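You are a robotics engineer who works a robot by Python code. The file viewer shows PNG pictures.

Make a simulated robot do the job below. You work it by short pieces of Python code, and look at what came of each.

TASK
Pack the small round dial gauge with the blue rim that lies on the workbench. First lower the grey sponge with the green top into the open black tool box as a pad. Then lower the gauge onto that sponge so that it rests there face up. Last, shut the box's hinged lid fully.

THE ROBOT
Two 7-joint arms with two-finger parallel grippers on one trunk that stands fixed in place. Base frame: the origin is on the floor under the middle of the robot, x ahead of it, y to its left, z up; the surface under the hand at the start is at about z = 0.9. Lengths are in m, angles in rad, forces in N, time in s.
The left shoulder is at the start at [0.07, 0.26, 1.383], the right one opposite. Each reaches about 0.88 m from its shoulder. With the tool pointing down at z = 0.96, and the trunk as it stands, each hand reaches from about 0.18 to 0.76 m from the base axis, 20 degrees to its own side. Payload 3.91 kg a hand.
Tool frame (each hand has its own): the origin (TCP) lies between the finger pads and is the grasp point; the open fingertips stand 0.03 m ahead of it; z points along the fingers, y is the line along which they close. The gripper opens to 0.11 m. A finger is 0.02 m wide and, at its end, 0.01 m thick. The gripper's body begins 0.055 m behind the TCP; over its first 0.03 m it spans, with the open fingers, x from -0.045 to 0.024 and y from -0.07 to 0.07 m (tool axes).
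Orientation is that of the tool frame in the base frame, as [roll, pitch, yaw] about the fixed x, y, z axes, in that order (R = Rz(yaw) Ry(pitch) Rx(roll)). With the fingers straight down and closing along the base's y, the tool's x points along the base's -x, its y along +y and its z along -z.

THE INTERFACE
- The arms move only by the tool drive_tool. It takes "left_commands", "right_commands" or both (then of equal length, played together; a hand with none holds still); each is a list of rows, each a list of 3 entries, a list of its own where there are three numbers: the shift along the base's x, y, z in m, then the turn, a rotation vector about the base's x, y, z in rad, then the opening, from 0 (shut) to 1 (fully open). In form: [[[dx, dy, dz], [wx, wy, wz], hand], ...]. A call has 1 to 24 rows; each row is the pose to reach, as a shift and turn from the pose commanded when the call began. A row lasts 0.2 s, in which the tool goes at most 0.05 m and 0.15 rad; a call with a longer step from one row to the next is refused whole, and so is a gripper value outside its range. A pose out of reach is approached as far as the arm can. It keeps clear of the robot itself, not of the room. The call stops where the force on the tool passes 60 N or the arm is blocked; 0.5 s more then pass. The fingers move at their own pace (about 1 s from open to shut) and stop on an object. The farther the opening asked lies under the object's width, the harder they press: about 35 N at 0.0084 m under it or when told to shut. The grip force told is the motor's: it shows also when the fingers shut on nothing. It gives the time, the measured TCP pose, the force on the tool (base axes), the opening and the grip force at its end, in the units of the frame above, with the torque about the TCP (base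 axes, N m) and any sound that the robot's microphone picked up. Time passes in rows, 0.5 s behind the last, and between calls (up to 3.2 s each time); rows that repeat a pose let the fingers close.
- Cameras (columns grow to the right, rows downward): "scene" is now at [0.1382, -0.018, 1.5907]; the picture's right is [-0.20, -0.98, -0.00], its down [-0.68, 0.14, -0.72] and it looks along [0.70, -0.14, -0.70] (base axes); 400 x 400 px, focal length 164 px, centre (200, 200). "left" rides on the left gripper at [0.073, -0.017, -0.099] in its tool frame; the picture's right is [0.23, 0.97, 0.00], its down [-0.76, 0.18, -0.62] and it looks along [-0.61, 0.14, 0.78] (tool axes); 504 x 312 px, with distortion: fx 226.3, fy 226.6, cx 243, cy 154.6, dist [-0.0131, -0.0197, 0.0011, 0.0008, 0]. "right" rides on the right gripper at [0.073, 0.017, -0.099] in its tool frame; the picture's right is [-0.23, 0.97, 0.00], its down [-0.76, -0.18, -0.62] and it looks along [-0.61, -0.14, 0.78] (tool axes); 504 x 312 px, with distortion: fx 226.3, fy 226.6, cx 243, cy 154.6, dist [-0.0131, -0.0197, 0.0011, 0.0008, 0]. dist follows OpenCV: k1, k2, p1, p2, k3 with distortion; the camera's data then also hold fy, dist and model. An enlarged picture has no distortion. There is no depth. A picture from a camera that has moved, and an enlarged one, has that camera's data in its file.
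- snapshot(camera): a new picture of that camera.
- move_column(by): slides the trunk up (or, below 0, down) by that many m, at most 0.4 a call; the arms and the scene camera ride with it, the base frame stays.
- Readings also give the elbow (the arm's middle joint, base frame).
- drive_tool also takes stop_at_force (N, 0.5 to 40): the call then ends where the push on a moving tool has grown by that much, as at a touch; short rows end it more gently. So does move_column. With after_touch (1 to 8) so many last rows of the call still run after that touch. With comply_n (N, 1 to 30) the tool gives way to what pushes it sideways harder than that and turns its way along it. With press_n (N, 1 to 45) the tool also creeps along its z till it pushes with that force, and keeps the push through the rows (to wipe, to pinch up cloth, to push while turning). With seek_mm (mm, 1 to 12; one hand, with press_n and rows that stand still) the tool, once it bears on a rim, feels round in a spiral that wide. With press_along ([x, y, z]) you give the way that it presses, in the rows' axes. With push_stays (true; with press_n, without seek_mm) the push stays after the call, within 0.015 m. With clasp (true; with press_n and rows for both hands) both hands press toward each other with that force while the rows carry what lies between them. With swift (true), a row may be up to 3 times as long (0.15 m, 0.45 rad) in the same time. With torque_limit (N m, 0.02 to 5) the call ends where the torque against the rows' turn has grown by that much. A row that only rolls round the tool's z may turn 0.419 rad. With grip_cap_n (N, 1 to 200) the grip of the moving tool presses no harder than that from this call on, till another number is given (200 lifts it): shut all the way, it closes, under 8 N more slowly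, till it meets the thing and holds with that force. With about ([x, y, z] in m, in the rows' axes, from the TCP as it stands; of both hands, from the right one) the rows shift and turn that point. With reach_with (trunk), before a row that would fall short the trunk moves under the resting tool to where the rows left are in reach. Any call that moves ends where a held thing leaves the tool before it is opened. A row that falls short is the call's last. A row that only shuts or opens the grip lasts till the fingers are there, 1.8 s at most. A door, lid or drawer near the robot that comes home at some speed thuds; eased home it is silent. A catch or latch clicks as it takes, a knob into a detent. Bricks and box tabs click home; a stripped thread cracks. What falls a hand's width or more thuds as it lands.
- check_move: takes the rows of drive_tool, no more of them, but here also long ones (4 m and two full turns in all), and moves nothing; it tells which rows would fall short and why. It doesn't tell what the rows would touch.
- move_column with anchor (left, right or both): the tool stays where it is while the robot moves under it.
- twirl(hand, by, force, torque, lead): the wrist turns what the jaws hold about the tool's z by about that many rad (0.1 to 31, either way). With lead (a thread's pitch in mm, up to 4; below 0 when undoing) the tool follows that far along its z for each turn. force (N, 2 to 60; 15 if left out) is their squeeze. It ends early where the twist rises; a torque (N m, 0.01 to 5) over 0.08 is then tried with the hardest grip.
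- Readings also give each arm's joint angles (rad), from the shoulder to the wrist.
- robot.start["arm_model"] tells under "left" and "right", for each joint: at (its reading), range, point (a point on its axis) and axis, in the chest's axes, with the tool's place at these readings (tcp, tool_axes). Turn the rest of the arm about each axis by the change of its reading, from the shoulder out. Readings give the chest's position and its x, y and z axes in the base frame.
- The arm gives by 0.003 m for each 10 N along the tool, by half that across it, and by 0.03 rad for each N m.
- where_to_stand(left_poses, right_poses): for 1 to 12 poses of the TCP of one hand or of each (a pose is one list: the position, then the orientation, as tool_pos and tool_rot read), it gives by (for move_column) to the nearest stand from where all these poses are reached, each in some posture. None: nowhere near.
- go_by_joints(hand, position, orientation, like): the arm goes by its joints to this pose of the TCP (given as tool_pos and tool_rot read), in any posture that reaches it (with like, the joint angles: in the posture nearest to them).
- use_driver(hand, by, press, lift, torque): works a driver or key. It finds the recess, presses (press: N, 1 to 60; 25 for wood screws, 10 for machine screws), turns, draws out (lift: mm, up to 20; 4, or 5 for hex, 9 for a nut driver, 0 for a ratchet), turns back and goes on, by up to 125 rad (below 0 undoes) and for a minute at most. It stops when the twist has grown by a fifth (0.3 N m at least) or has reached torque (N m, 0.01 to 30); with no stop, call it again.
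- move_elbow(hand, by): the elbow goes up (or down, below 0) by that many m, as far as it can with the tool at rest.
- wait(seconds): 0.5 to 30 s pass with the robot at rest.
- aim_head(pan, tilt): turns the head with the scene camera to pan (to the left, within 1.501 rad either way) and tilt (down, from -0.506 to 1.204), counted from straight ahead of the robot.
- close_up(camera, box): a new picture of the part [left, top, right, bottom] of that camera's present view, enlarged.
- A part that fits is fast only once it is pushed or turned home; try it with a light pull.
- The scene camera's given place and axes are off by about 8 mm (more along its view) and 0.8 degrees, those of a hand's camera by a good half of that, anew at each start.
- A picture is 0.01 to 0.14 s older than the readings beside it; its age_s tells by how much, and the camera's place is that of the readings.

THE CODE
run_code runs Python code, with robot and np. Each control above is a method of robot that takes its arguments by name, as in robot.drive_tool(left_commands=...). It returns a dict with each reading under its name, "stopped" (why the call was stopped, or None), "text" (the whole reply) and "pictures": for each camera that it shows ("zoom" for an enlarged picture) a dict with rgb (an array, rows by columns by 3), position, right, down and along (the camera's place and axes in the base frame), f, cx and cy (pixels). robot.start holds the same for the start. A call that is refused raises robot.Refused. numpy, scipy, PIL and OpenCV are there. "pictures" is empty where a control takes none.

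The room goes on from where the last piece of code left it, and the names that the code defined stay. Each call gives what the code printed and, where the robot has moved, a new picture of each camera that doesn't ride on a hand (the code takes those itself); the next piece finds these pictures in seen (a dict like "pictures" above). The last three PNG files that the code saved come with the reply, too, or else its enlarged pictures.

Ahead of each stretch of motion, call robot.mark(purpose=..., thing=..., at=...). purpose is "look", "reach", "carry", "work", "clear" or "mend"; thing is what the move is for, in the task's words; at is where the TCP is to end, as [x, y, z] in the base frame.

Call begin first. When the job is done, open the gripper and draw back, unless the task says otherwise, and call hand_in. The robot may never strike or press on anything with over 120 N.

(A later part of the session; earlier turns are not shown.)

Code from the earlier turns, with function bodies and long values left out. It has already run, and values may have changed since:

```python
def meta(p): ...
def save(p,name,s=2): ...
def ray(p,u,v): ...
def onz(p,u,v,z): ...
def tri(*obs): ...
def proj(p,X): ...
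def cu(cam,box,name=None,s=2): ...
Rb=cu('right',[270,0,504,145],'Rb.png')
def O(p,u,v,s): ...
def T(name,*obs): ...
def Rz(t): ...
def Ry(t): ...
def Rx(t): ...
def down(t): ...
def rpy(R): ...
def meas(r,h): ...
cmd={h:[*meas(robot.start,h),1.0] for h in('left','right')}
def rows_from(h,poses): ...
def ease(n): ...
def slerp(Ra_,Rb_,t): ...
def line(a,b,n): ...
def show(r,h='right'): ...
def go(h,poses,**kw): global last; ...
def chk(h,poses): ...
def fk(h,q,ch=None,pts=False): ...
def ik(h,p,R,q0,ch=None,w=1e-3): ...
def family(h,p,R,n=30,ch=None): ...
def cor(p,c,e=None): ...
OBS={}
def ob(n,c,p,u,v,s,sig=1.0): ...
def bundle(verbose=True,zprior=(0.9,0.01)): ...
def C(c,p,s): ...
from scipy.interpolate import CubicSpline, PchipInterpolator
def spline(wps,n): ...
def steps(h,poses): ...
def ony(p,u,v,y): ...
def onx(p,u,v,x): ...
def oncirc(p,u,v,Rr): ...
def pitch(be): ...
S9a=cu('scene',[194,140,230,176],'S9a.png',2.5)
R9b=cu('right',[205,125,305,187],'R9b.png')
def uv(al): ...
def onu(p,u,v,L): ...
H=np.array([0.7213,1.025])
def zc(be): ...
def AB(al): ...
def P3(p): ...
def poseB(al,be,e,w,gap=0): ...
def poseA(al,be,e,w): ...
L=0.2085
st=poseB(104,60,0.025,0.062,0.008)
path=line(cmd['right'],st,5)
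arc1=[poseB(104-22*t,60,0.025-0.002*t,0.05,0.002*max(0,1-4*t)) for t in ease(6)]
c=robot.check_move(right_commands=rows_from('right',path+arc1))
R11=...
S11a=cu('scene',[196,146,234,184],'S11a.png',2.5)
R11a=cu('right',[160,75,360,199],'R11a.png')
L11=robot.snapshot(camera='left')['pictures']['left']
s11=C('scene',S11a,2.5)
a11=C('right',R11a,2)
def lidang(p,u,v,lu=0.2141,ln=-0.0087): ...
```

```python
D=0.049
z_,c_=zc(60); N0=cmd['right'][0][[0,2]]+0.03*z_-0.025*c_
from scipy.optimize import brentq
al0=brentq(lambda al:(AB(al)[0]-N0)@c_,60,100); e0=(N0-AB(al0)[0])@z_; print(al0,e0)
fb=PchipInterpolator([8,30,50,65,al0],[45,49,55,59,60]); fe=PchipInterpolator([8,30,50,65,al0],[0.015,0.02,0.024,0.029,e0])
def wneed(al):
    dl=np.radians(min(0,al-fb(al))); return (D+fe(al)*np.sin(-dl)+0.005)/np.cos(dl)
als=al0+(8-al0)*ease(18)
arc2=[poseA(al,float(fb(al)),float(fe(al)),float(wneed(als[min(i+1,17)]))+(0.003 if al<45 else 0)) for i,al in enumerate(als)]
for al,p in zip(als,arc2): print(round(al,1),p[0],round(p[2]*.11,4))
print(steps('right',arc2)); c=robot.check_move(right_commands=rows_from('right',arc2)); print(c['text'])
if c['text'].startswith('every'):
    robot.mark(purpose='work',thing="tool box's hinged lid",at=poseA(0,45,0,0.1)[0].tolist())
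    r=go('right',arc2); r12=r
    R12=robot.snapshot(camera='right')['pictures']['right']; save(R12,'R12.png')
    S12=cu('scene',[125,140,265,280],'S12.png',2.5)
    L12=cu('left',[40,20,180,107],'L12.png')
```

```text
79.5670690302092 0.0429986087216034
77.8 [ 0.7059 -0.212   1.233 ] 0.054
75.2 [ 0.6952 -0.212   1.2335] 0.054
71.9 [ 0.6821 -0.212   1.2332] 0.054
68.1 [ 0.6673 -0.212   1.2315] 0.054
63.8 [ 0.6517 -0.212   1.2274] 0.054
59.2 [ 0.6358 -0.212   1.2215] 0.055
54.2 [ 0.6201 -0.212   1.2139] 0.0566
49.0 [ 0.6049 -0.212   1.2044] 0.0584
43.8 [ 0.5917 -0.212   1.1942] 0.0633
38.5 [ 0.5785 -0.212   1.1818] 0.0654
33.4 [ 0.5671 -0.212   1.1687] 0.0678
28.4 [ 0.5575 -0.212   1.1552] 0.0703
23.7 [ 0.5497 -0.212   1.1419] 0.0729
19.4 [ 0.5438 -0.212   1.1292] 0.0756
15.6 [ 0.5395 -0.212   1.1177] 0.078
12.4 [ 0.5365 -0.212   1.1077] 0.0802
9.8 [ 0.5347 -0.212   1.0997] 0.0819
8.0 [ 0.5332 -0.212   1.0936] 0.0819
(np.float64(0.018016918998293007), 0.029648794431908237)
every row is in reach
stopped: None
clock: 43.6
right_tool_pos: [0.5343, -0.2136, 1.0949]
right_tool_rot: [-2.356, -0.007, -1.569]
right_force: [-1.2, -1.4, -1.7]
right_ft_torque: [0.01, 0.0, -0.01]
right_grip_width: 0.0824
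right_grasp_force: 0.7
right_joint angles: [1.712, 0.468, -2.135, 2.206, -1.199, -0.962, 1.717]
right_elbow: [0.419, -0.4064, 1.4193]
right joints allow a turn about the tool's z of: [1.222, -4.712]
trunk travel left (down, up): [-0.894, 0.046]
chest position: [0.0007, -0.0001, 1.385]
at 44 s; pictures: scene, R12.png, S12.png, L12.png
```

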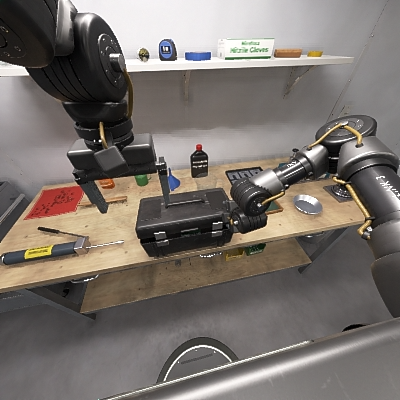

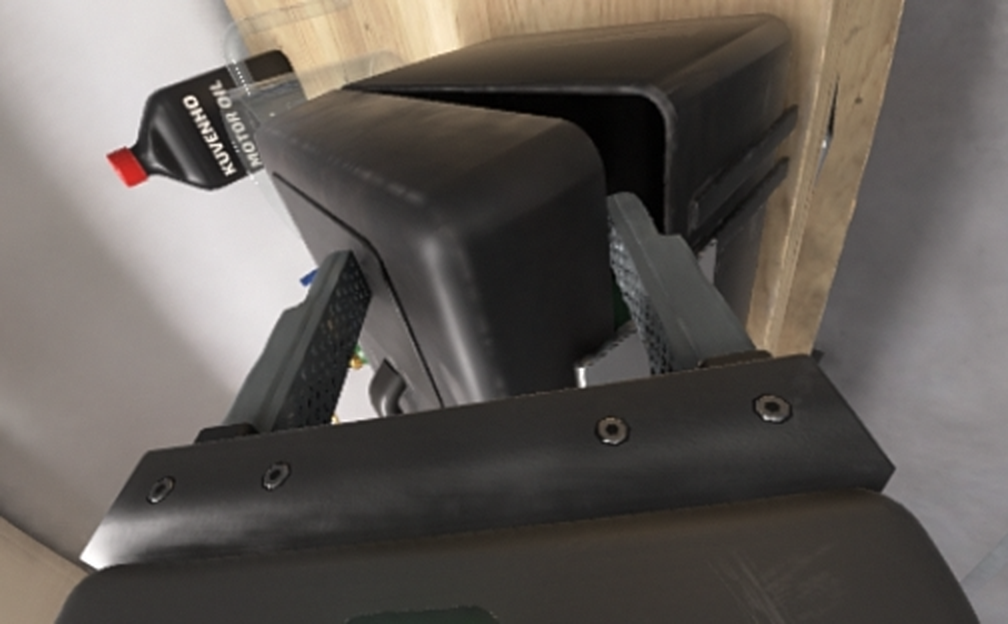

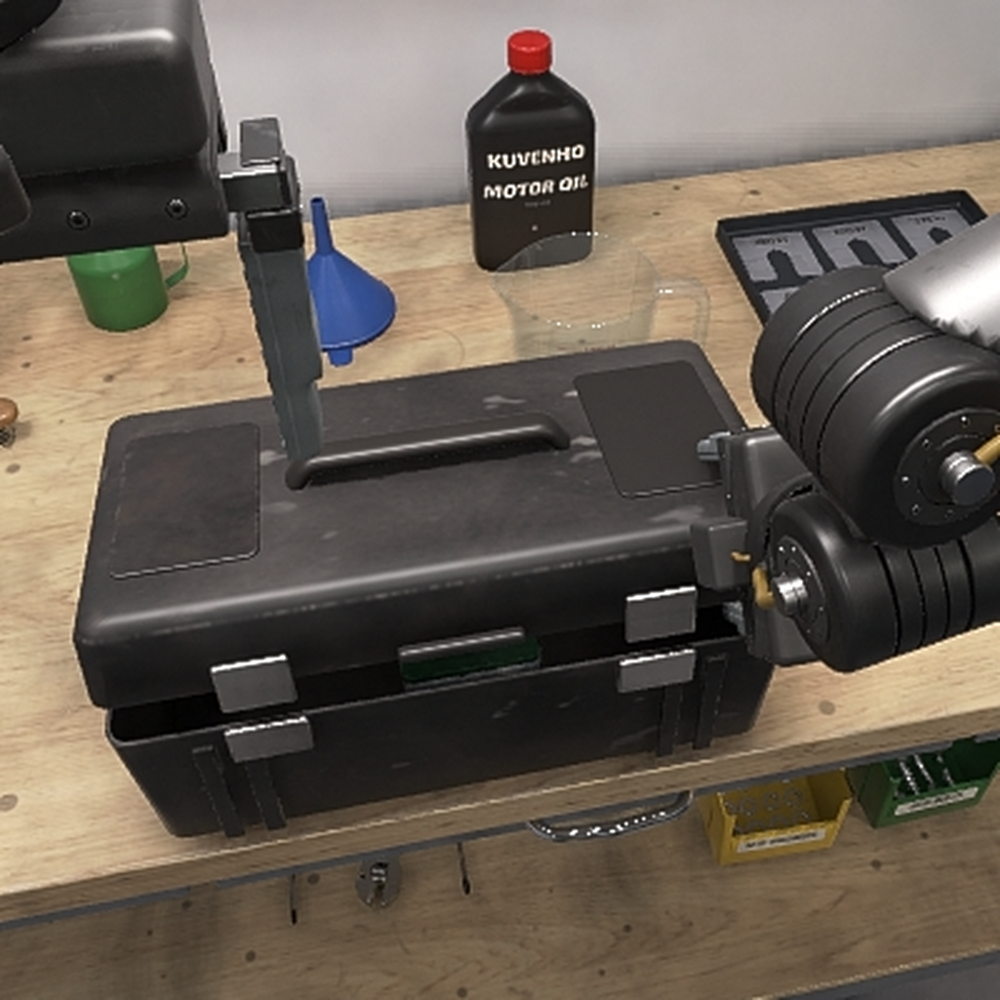

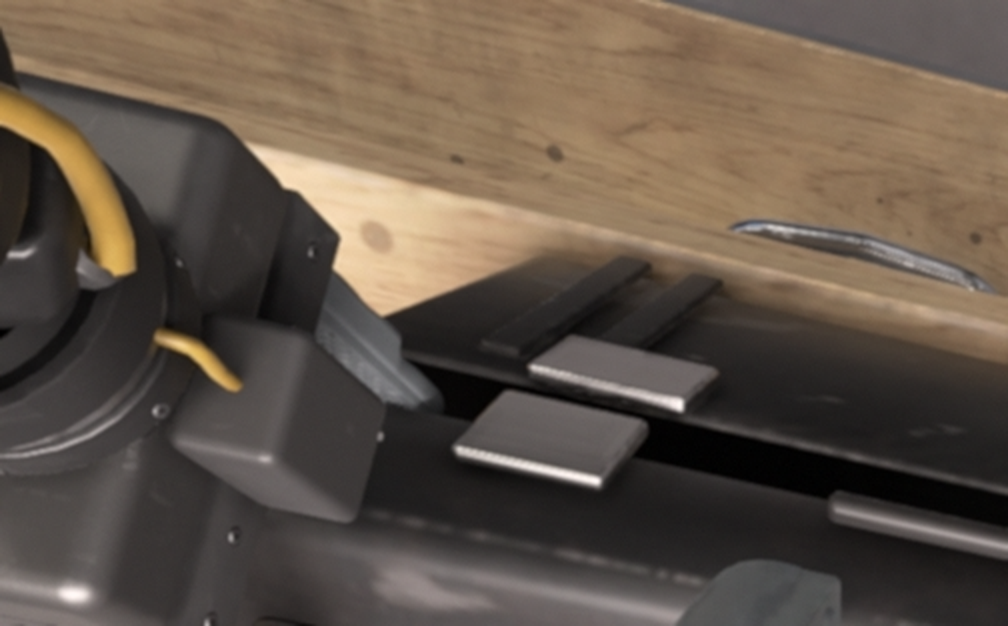

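```python
R12a=cu('right',[230,30,430,154]); 
def bright(p,name,g=0.55,s=2): save((255*(p['rgb']/255.)**g).astype(np.uint8),name,s)
bright(R12a,'R12a.png')
S12a=cu('scene',[206,214,242,250]); bright(S12a,'S12a.png',.6,2.5)
L12a=cu('left',[78,55,140,94]); bright(L12a,'L12a.png',.6)
```

```text
at 44 s; pictures: R12a.png, S12a.png, L12a.png
```

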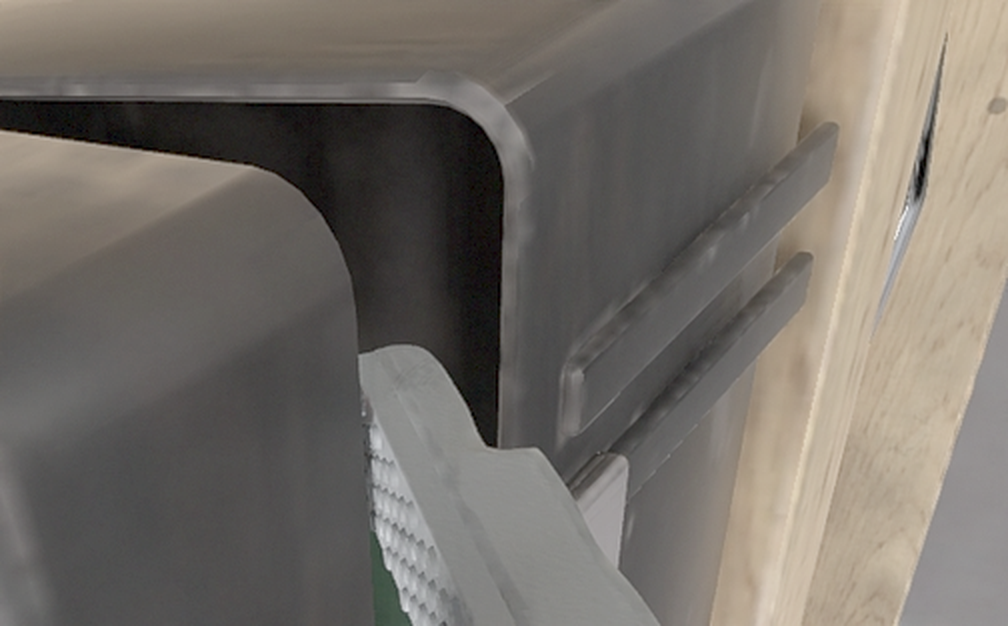

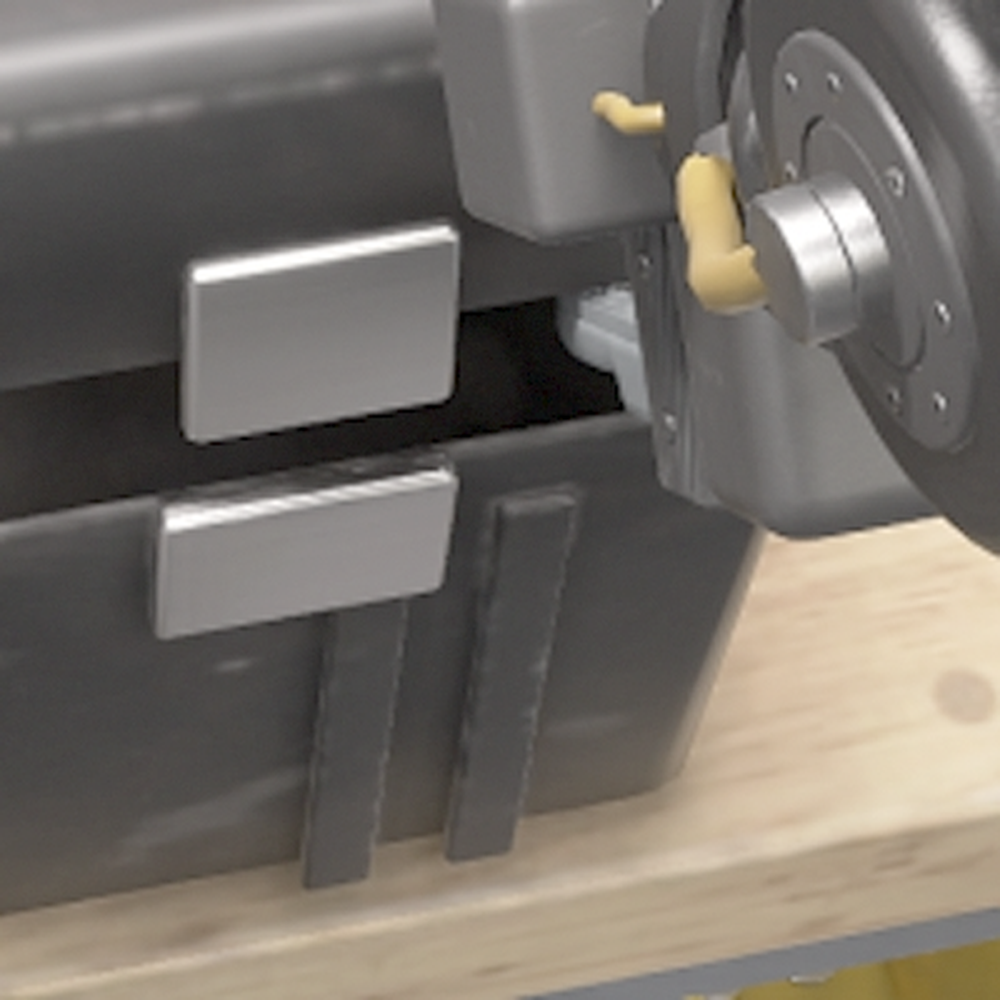

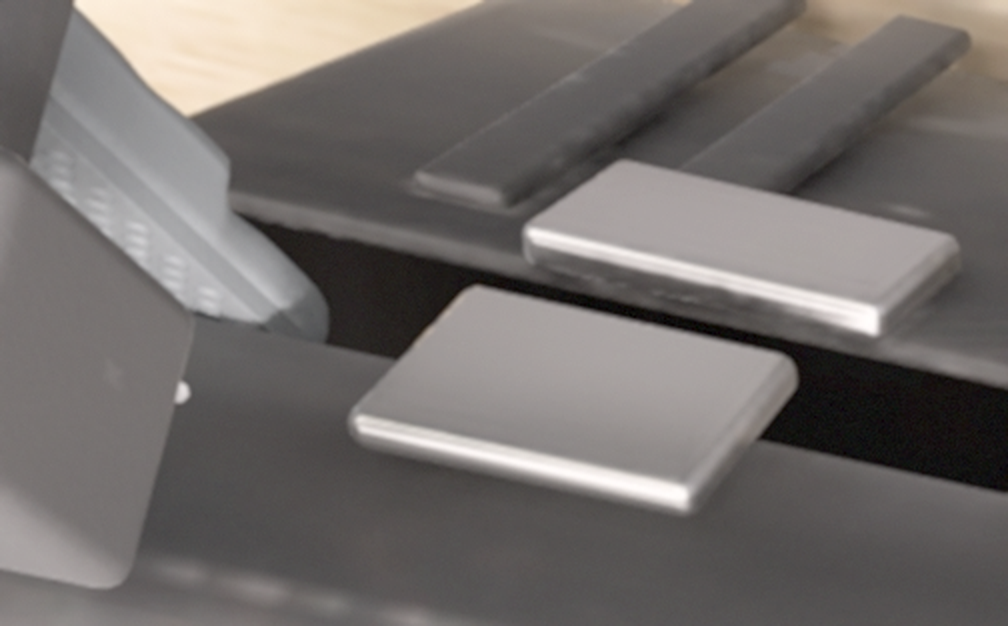

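```python
ob('ribTR','right',R12a,582,372,2,1.5); ob('ribTR','scene',S12a,575,503,2.5); ob('ribTR','left',L12a,417,176,2,1.5)
ob('ribTL','right',R12a,578,432,2,1.5); ob('ribTL','scene',S12a,502,514,2.5); ob('ribTL','left',L12a,502,193,2,1.5)
ob('ribBR','right',R12a,837,125,2,1.5); ob('ribBR','scene',S12a,511,853,2.5)
ob('ribBL','right',R12a,829,180,2,1.5); ob('ribBL','scene',S12a,450,863,2.5)
ob('rib2BR','right',R12a,812,256,2,1.5); ob('rib2BR','scene',S12a,368,879,2.5); ob('rib2BR','left',L12a,901,16,2,1.5)
ob('plate','right',R12a,625,459,2,1.5); ob('plate','scene',S12a,454,474,2.5); ob('plate','left',L12a,527,230,2,1.5)
for n,A_,S_ in[('l1',(592,200),(400,406)),('l2',(654,540),(165,433)),('l3',(309,92),(355,357)),('l4',(397,415),(126,381))]:
    ob(n,'right',R9b,*A_,2,2); ob(n,'scene',S9a,*S_,2.5,1.5)
PT2=bundle()
a12=C('right',R12a,2); s12=C('scene',S12a,2.5); l12=C('left',L12a,2)
def edge2d(*obs):
    A=np.zeros((2,2));b_=np.zeros(2)
    for p,u,v in obs:
        o,d=ray(p,u,v); o=o[[0,2]]; d=d[[0,2]]/np.linalg.norm(d[[0,2]]); M=np.eye(2)-np.outer(d,d); A+=M; b_+=M@o
    return np.linalg.solve(A,b_)
E_=edge2d(a12(519,330),s12(540,440),l12(400,237)); A_=edge2d(a12(360,400),s12(520,304),l12(350,348))
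print('box edge',E_,'lid edge',A_)
p12,Rr12=meas(r12,'right'); N12=(p12+Rr12@np.array([0,0.0412,0.03])); print('tip',N12)
z_,c_=zc(45); print('e',(N12[[0,2]]-A_)@z_,(A_-N12[[0,2]])@c_,'box edge rel tip: z',(E_-N12[[0,2]])@z_,'c',(E_-N12[[0,2]])@c_)
for px in[(360,354),(400,345),(432,355),(455,390),(485,447),(538,449),(620,570)]:
    X=ony(*a12(*px),p12[1]-0.008); print(px,Rr12.T@(X-p12))
```

```text
knot [ 0.5674 -0.5255  0.8985] [0.2 0.2]
knot2 [ 0.6225 -0.5675  0.8985] [0.4 0.3 0.3]
hub [ 0.5431 -0.4012  0.9183] [0.  0.2 0.2 0.3]
tip [ 0.512  -0.4474  0.9074] [0.1 0.6 0.4]
knot3 [ 0.6429 -0.3802  0.8985] [0.6 0.6 0.4 0.3]
clamp [ 0.5707 -0.3926  0.9124] [0.3 0.2 0.8]
floorBL [0.7041 0.1344 0.9095] [0.2 0.3 0.1]
fspot [0.6766 0.0049 0.9037] [0.9 1.  0.1]
fspot2 [ 0.6934 -0.2043  0.9036] [0.1 0.1]
latchRl [ 0.5119 -0.1389  1.0211] [0.1 0.6 0.4]
latchRr [ 0.5114 -0.1832  1.0213] [0.2 0.4 0.1]
knot4 [ 0.5668 -0.3358  0.8985] [0.2 0.3]
knot5 [ 0.528  -0.2937  0.8985] [0.4 0.7 0.3]
knot6 [ 0.8367 -0.4151  0.8985] [0.6 0.3 0.6]
fa [ 0.5067 -0.5853  1.0253] [0.1]
fb [ 0.5093 -0.5677  1.0258] [0.6]
fc [ 0.6155 -0.6021  1.0246] [0.3 0.6]
fd [ 0.6186 -0.5853  1.0247] [0.5 0.8]
ribTR [ 0.5115 -0.2044  1.0065] [0.6 1.8 1. ]
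ribTL [ 0.5118 -0.1938  1.0057] [0.2 0.6 0.4]
ribBR [ 0.5115 -0.2046  0.9051] [0.9 0.8]
ribBL [ 0.5115 -0.1942  0.9049] [0.2 0.2]
rib2BR [ 0.5115 -0.1795  0.9052] [0.4 0.9 0.5]
plate [ 0.5151 -0.1895  1.0087] [26.3  9.3  1.1]
l1 [ 0.7656 -0.1803  1.2337] [0.1 0.1]
l2 [ 0.766  -0.1426  1.2336] [0.3 0.5]
l3 [ 0.7965 -0.1805  1.2258] [0.1 0.2]
l4 [ 0.7968 -0.1425  1.2259] [0. 0.]
{'scene': array([ 0.0006,  0.0039,  0.0006,  0.0018, -0.0051,  0.007 ]), 'left': array([ 0.0036, -0.0045, -0.0015,  0.0037,  0.0007, -0.003 ]), 'right': array([ 0.0015, -0.0023, -0.0032, -0.0011,  0.0058, -0.0043])} table 0.8985232474178005
box edge [0.5161 1.017 ] lid edge [0.5147 1.0555]
tip [ 0.5264 -0.214   1.0446]
e 0.015961661928888145 -0.0005253259956638315 box edge rel tip: z 0.012230494684743944 c -0.02673528944954481
(360, 354) [0.0076 0.0446 0.0314]
(400, 345) [0.0076 0.0497 0.0316]
(432, 355) [0.0076 0.0526 0.0273]
(455, 390) [0.0076 0.0527 0.0176]
(485, 447) [0.0077 0.0522 0.0041]
(538, 449) [0.0076 0.057  0.0018]
(620, 570) [ 0.0077  0.0568 -0.0202]
at 44 s; pictures: none, as the robot has not moved
```

```python
OBS['plate']=OBS['plate'][1:]
ob('plateB','right',R12a,625,459,2,1.5); ob('plateB','scene',S12a,440,590,2.5); ob('plateB','left',L12a,622,161,2,1.5)
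PT2=bundle(False); print({k:PT2[k] for k in('plate','plateB','ribTR','ribBR','latchRr')})
a12=C('right',R12a,2); s12=C('scene',S12a,2.5); l12=C('left',L12a,2); b=C('right',Rb,2)
print('inner edge',edge2d(a12(501,330),s12(540,426),l12(400,251)),edge2d(a12(501,330),s12(540,426),l12(400,251),b(140,181)))
print('outer edge',edge2d(a12(519,330),s12(540,440),l12(400,237),b(140,175)))
A_=edge2d(a12(360,400),s12(520,304),l12(350,348)); print('lid',A_)
for x in(0.514,0.515,0.516): print(x,onx(*a12(519,330),x),onx(*a12(501,330),x+0.003),onx(*a12(360,400),x),onx(*s12(540,426),x+.003),onx(*s12(520,304),x))
print(lidang(*s12(451,399)),lidang(*s12(456,232),0.2141,0.0227))
for px in[(360,354),(400,345),(432,355),(485,447),(538,449)]:
    X=ony(*a12(*px),p12[1]-0.009); print(px,Rr12.T@(X-p12))
```

```text
{'scene': array([-0.0005,  0.0017,  0.0021, -0.0005, -0.0031,  0.0075]), 'left': array([ 0.002 , -0.0042, -0.0017,  0.0035,  0.0015, -0.002 ]), 'right': array([ 0.0019, -0.0025, -0.003 , -0.0016,  0.0044, -0.0041])} table 0.8989055475618469
{'plate': array([ 0.5087, -0.1832,  1.0245]), 'plateB': array([ 0.5086, -0.1838,  0.9948]), 'ribTR': array([ 0.5114, -0.2048,  1.0074]), 'ribBR': array([ 0.5114, -0.2048,  0.9062]), 'latchRr': array([ 0.5115, -0.1837,  1.0222])}
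inner edge [0.5161 1.0221] [0.5159 1.0224]
outer edge [0.5133 1.023 ]
lid [0.5149 1.0558]
0.514 [ 0.514  -0.2171  1.021 ] [ 0.517  -0.2162  1.02  ] [ 0.514  -0.2257  1.0573] [ 0.517  -0.1998  1.0208] [ 0.514  -0.192   1.0569]
0.515 [ 0.515 -0.216  1.019] [ 0.518  -0.2151  1.0181] [ 0.515  -0.2247  1.0559] [ 0.518  -0.2003  1.0193] [ 0.515  -0.1925  1.0555]
0.516 [ 0.516  -0.2149  1.017 ] [ 0.519  -0.2141  1.0162] [ 0.516  -0.2238  1.0544] [ 0.519  -0.2008  1.0178] [ 0.516  -0.1929  1.0541]
[(-71.39, array([ 0.6612, -0.2486,  0.8193])), (7.73, array([ 0.508 , -0.1808,  1.0452]))] [(-92.83, array([ 0.7092, -0.2653,  0.81  ])), (8.31, array([ 0.5127, -0.18  ,  1.0784]))]
(360, 354) [0.0086 0.0444 0.0294]
(400, 345) [0.0086 0.0494 0.0296]
(432, 355) [0.0086 0.0522 0.0253]
(485, 447) [0.0087 0.0519 0.0026]
(538, 449) [0.0086 0.0566 0.0003]
at 44 s; pictures: none, as the robot has not moved
```

```python
z_,c_=zc(45)
def poseN(N,w): return (P3(np.array(N)-0.03*z_+w/2*c_),pitch(45),w/0.11)
w0=cmd['right'][2]*0.11; Ns=cmd['right'][0][[0,2]]+0.03*z_-w0/2*c_; Nm=np.array([0.5132,1.0245]); Ne=np.array([0.5085,1.0205])
ts=[0.1,0.24,0.39,0.53,0.65,0.76,0.85,0.93,1.0]
path=[poseN(Ns+(Nm-Ns)*t,w0+0.0033*min(i+1,3)) for i,t in enumerate(ts)]+[poseN(Nm+(Ne-Nm)*t,w0+0.0099) for t in(0.25,0.5,0.75,1)]
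c=robot.check_move(right_commands=rows_from('right',path)); print(c['text'])
if c['text'].startswith('every'):
    robot.mark(purpose='work',thing="tool box's hinged lid",at=path[-1][0].tolist())
    r=go('right',path); r13=r
    R13=robot.snapshot(camera='right')['pictures']['right']; bright(R13,'R13.png',.7)
    S13=cu('scene',[130,165,250,285]); bright(S13,'S13.png',.7,2.5)
    R13a=cu('right',[150,30,390,178]); bright(R13a,'R13a.png')
```

```text
every row is in reach
stopped: None
clock: 46.8
right_tool_pos: [0.5197, -0.2122, 1.0754]
right_tool_rot: [-2.359, -0.005, -1.569]
right_force: [-0.1, 0.1, 0.4]
right_ft_torque: [-0.02, -0.01, 0.03]
right_grip_width: 0.0915
right_grasp_force: 0.1
right_joint angles: [1.674, 0.44, -2.175, 2.22, -1.218, -1.023, 1.785]
right_elbow: [0.4239, -0.3976, 1.4046]
right joints allow a turn about the tool's z of: [1.222, -4.712]
trunk travel left (down, up): [-0.894, 0.046]
chest position: [0.0001, 0.0005, 1.3847]
heard: click
at 47 s; pictures: scene, R13.png, S13.png, R13a.png
```

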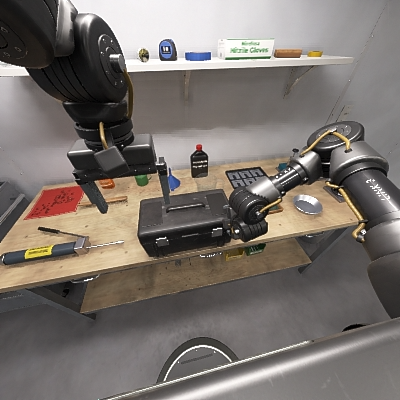

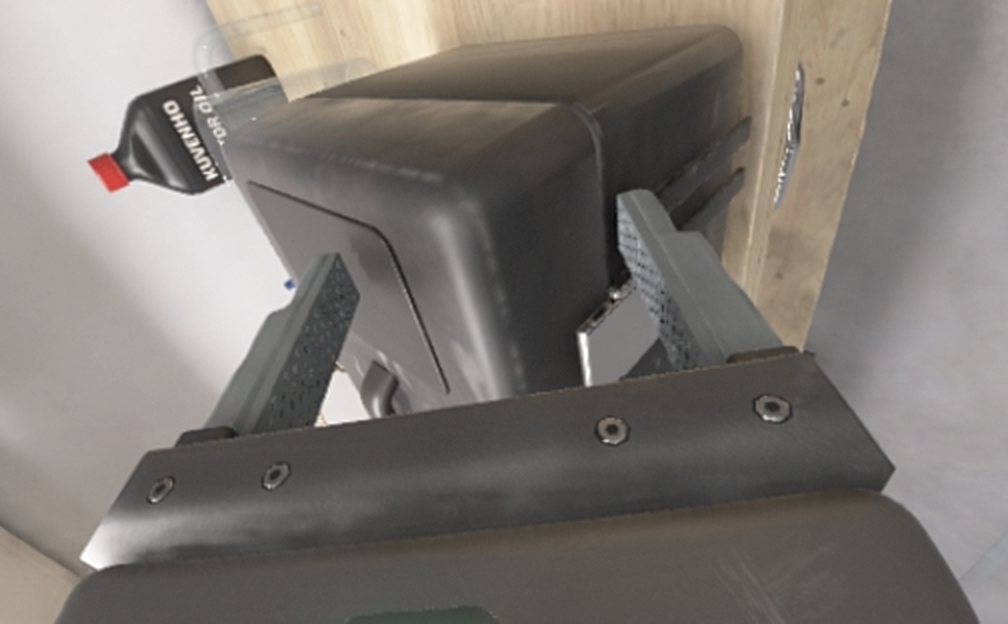

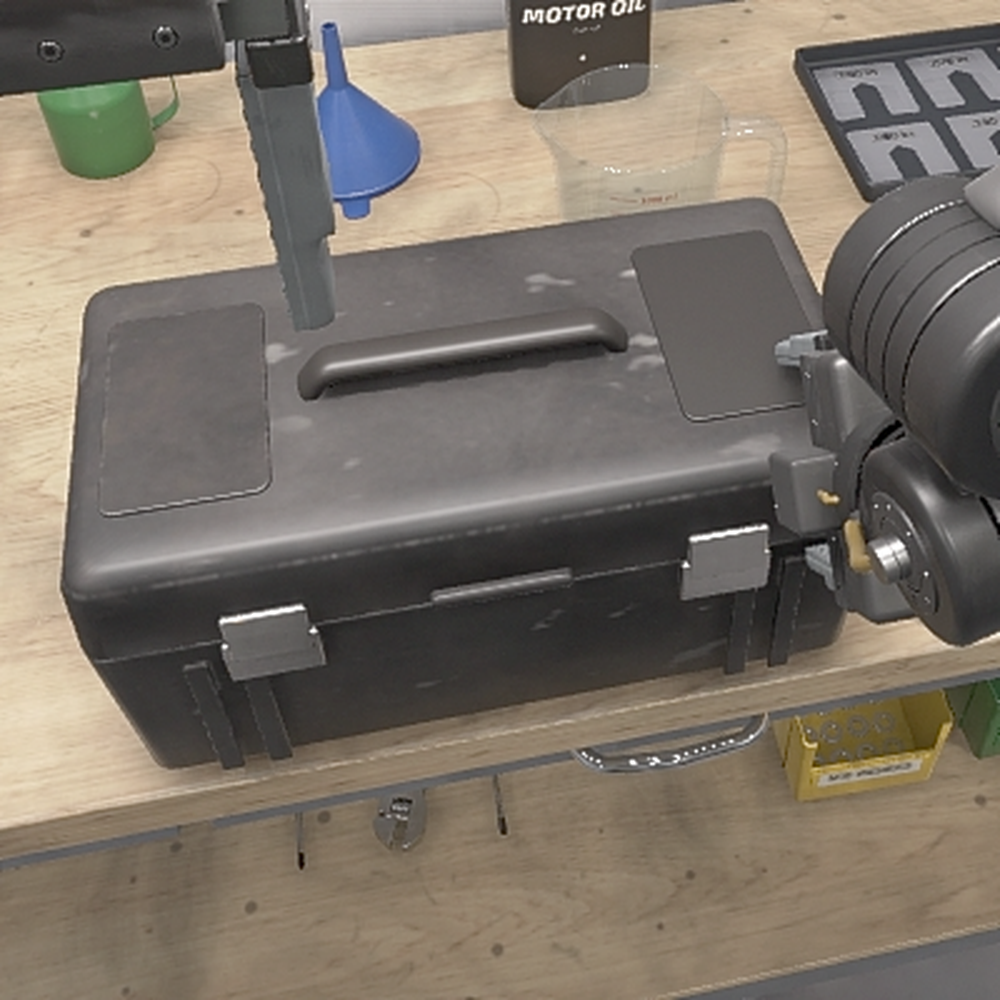

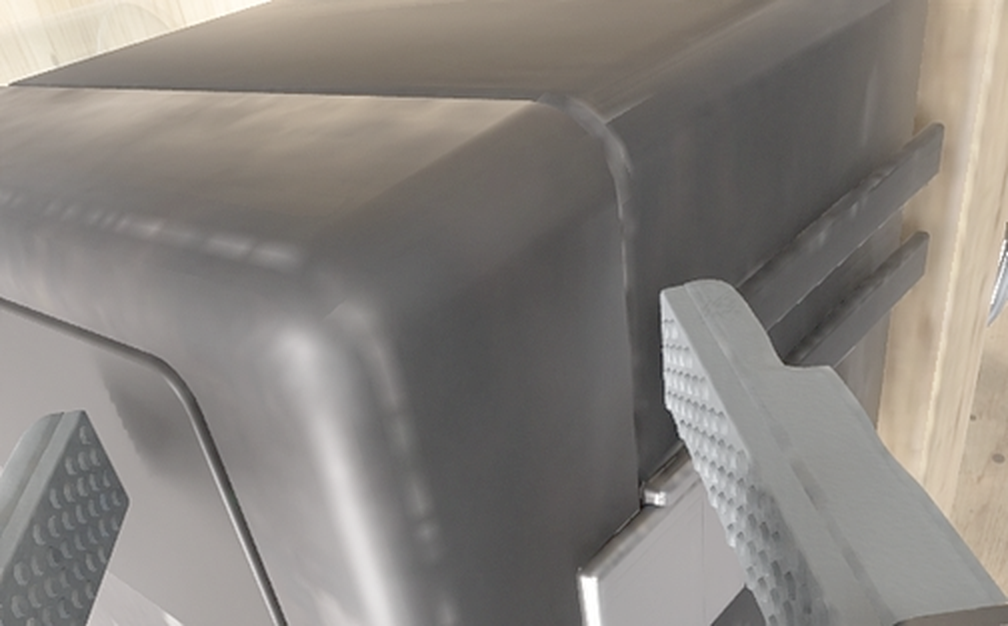

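```python
s13=C('scene',S13,2.5); print(lidang(*s13(767,526),0.2141,0.0227))
path=spline([cmd['right'],([0.50,-0.216,1.10],pitch(48),.86),([0.482,-0.25,1.15],pitch(58),.95),([0.475,-0.32,1.21],pitch(70),1.0)],8)
print(steps('right',path)); c=robot.check_move(right_commands=rows_from('right',path)); print(c['text'])
if c['text'].startswith('every'):
    robot.mark(purpose='clear',thing="tool box's hinged lid",at=path[-1][0].tolist())
    r=go('right',path)
    S14=cu('scene',[130,165,250,285]); bright(S14,'S14.png',.7,2.5)
    R14=robot.snapshot(camera='right')['pictures']['right']; bright(R14,'R14.png',.7)
    S15=robot.snapshot(camera='scene')['pictures']['scene']; save(S15,'S15.png',2.5)
```

```text
[(-80.82, array([ 0.6647, -0.2486,  0.8173])), (0.16, array([ 0.5073, -0.1795,  1.0483]))]
(np.float64(0.031845913473045745), 0.08979010937349212)
every row is in reach
stopped: None
clock: 48.8
right_tool_pos: [0.4752, -0.3207, 1.2087]
right_tool_rot: [-2.789, 0.0, -1.564]
right_force: [-0.1, -0.1, -0.3]
right_ft_torque: [0.01, 0.01, -0.02]
right_grip_width: 0.1087
right_grasp_force: 0.1
right_joint angles: [2.128, 0.878, -2.049, 2.292, -1.241, -0.108, 1.358]
right_elbow: [0.2991, -0.5304, 1.5125]
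right joints allow a turn about the tool's z of: [1.571, -4.363]
trunk travel left (down, up): [-0.894, 0.046]
chest position: [0.0001, 0.0005, 1.3847]
at 49 s; pictures: scene, S14.png, R14.png, S15.png
```

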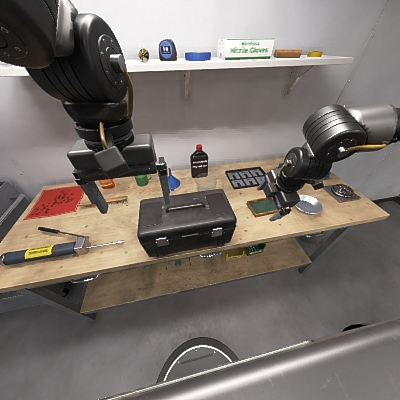

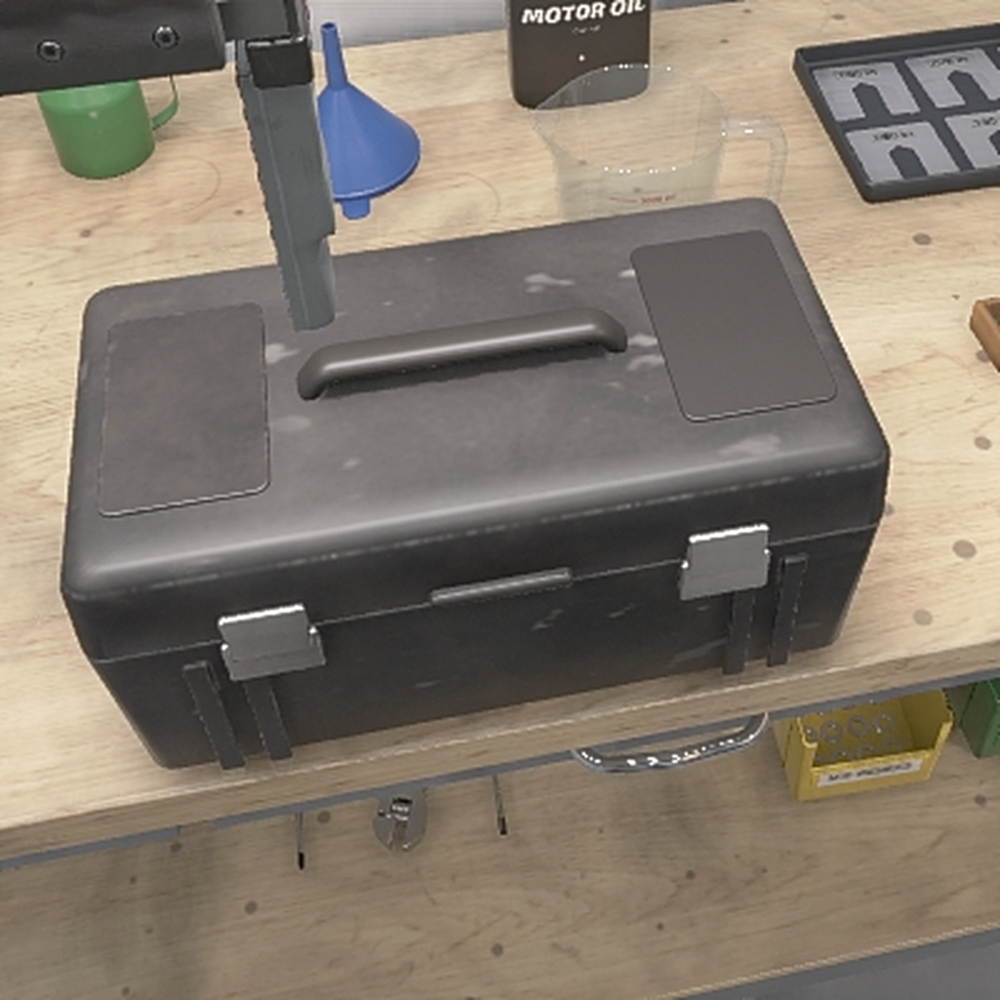

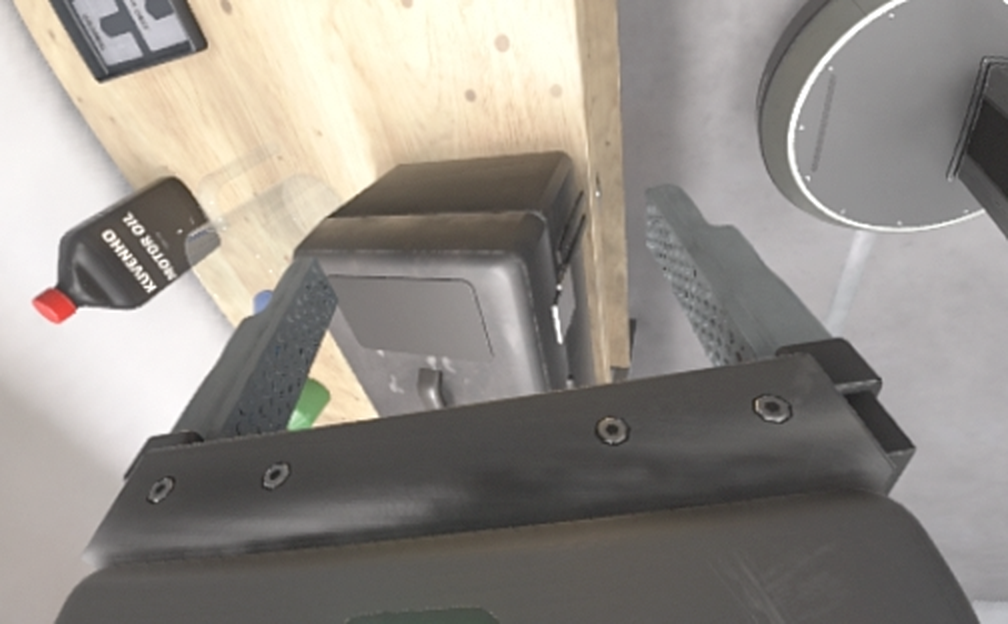

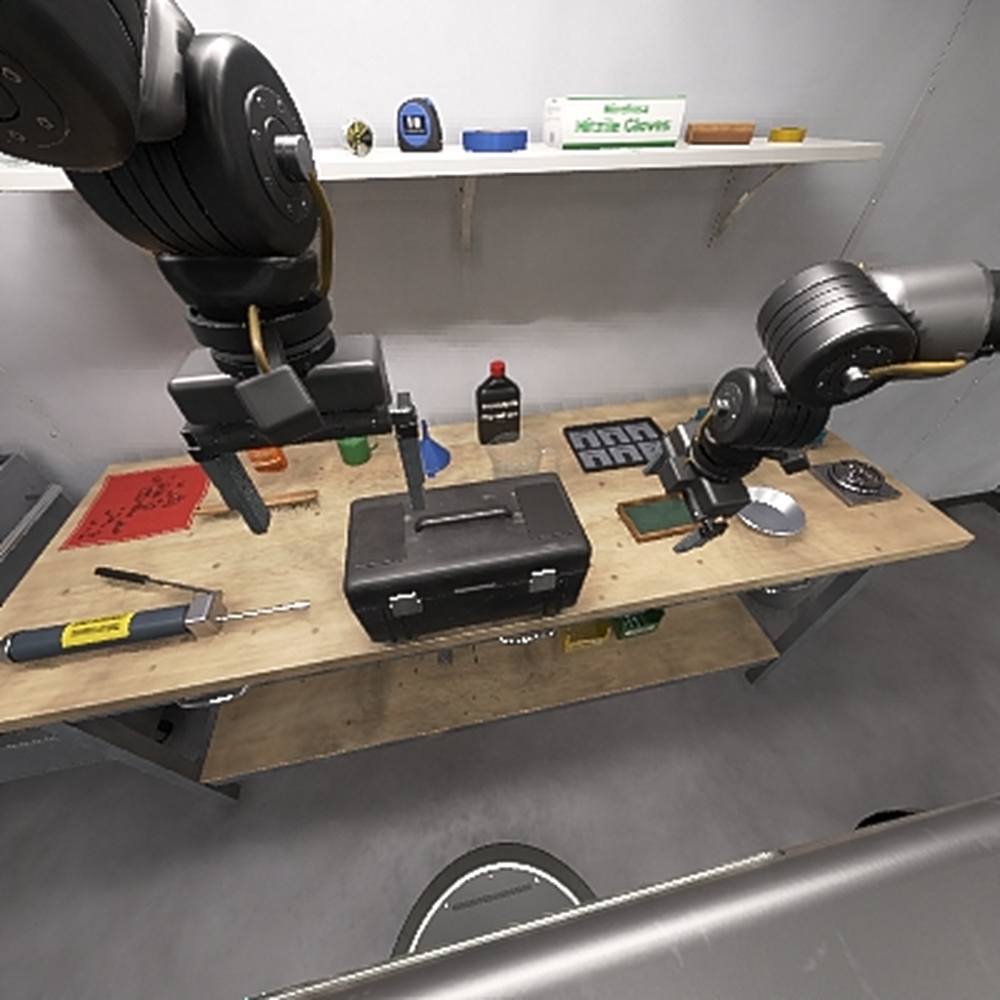

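Request:
hand_in()

```text
Handed in.
```

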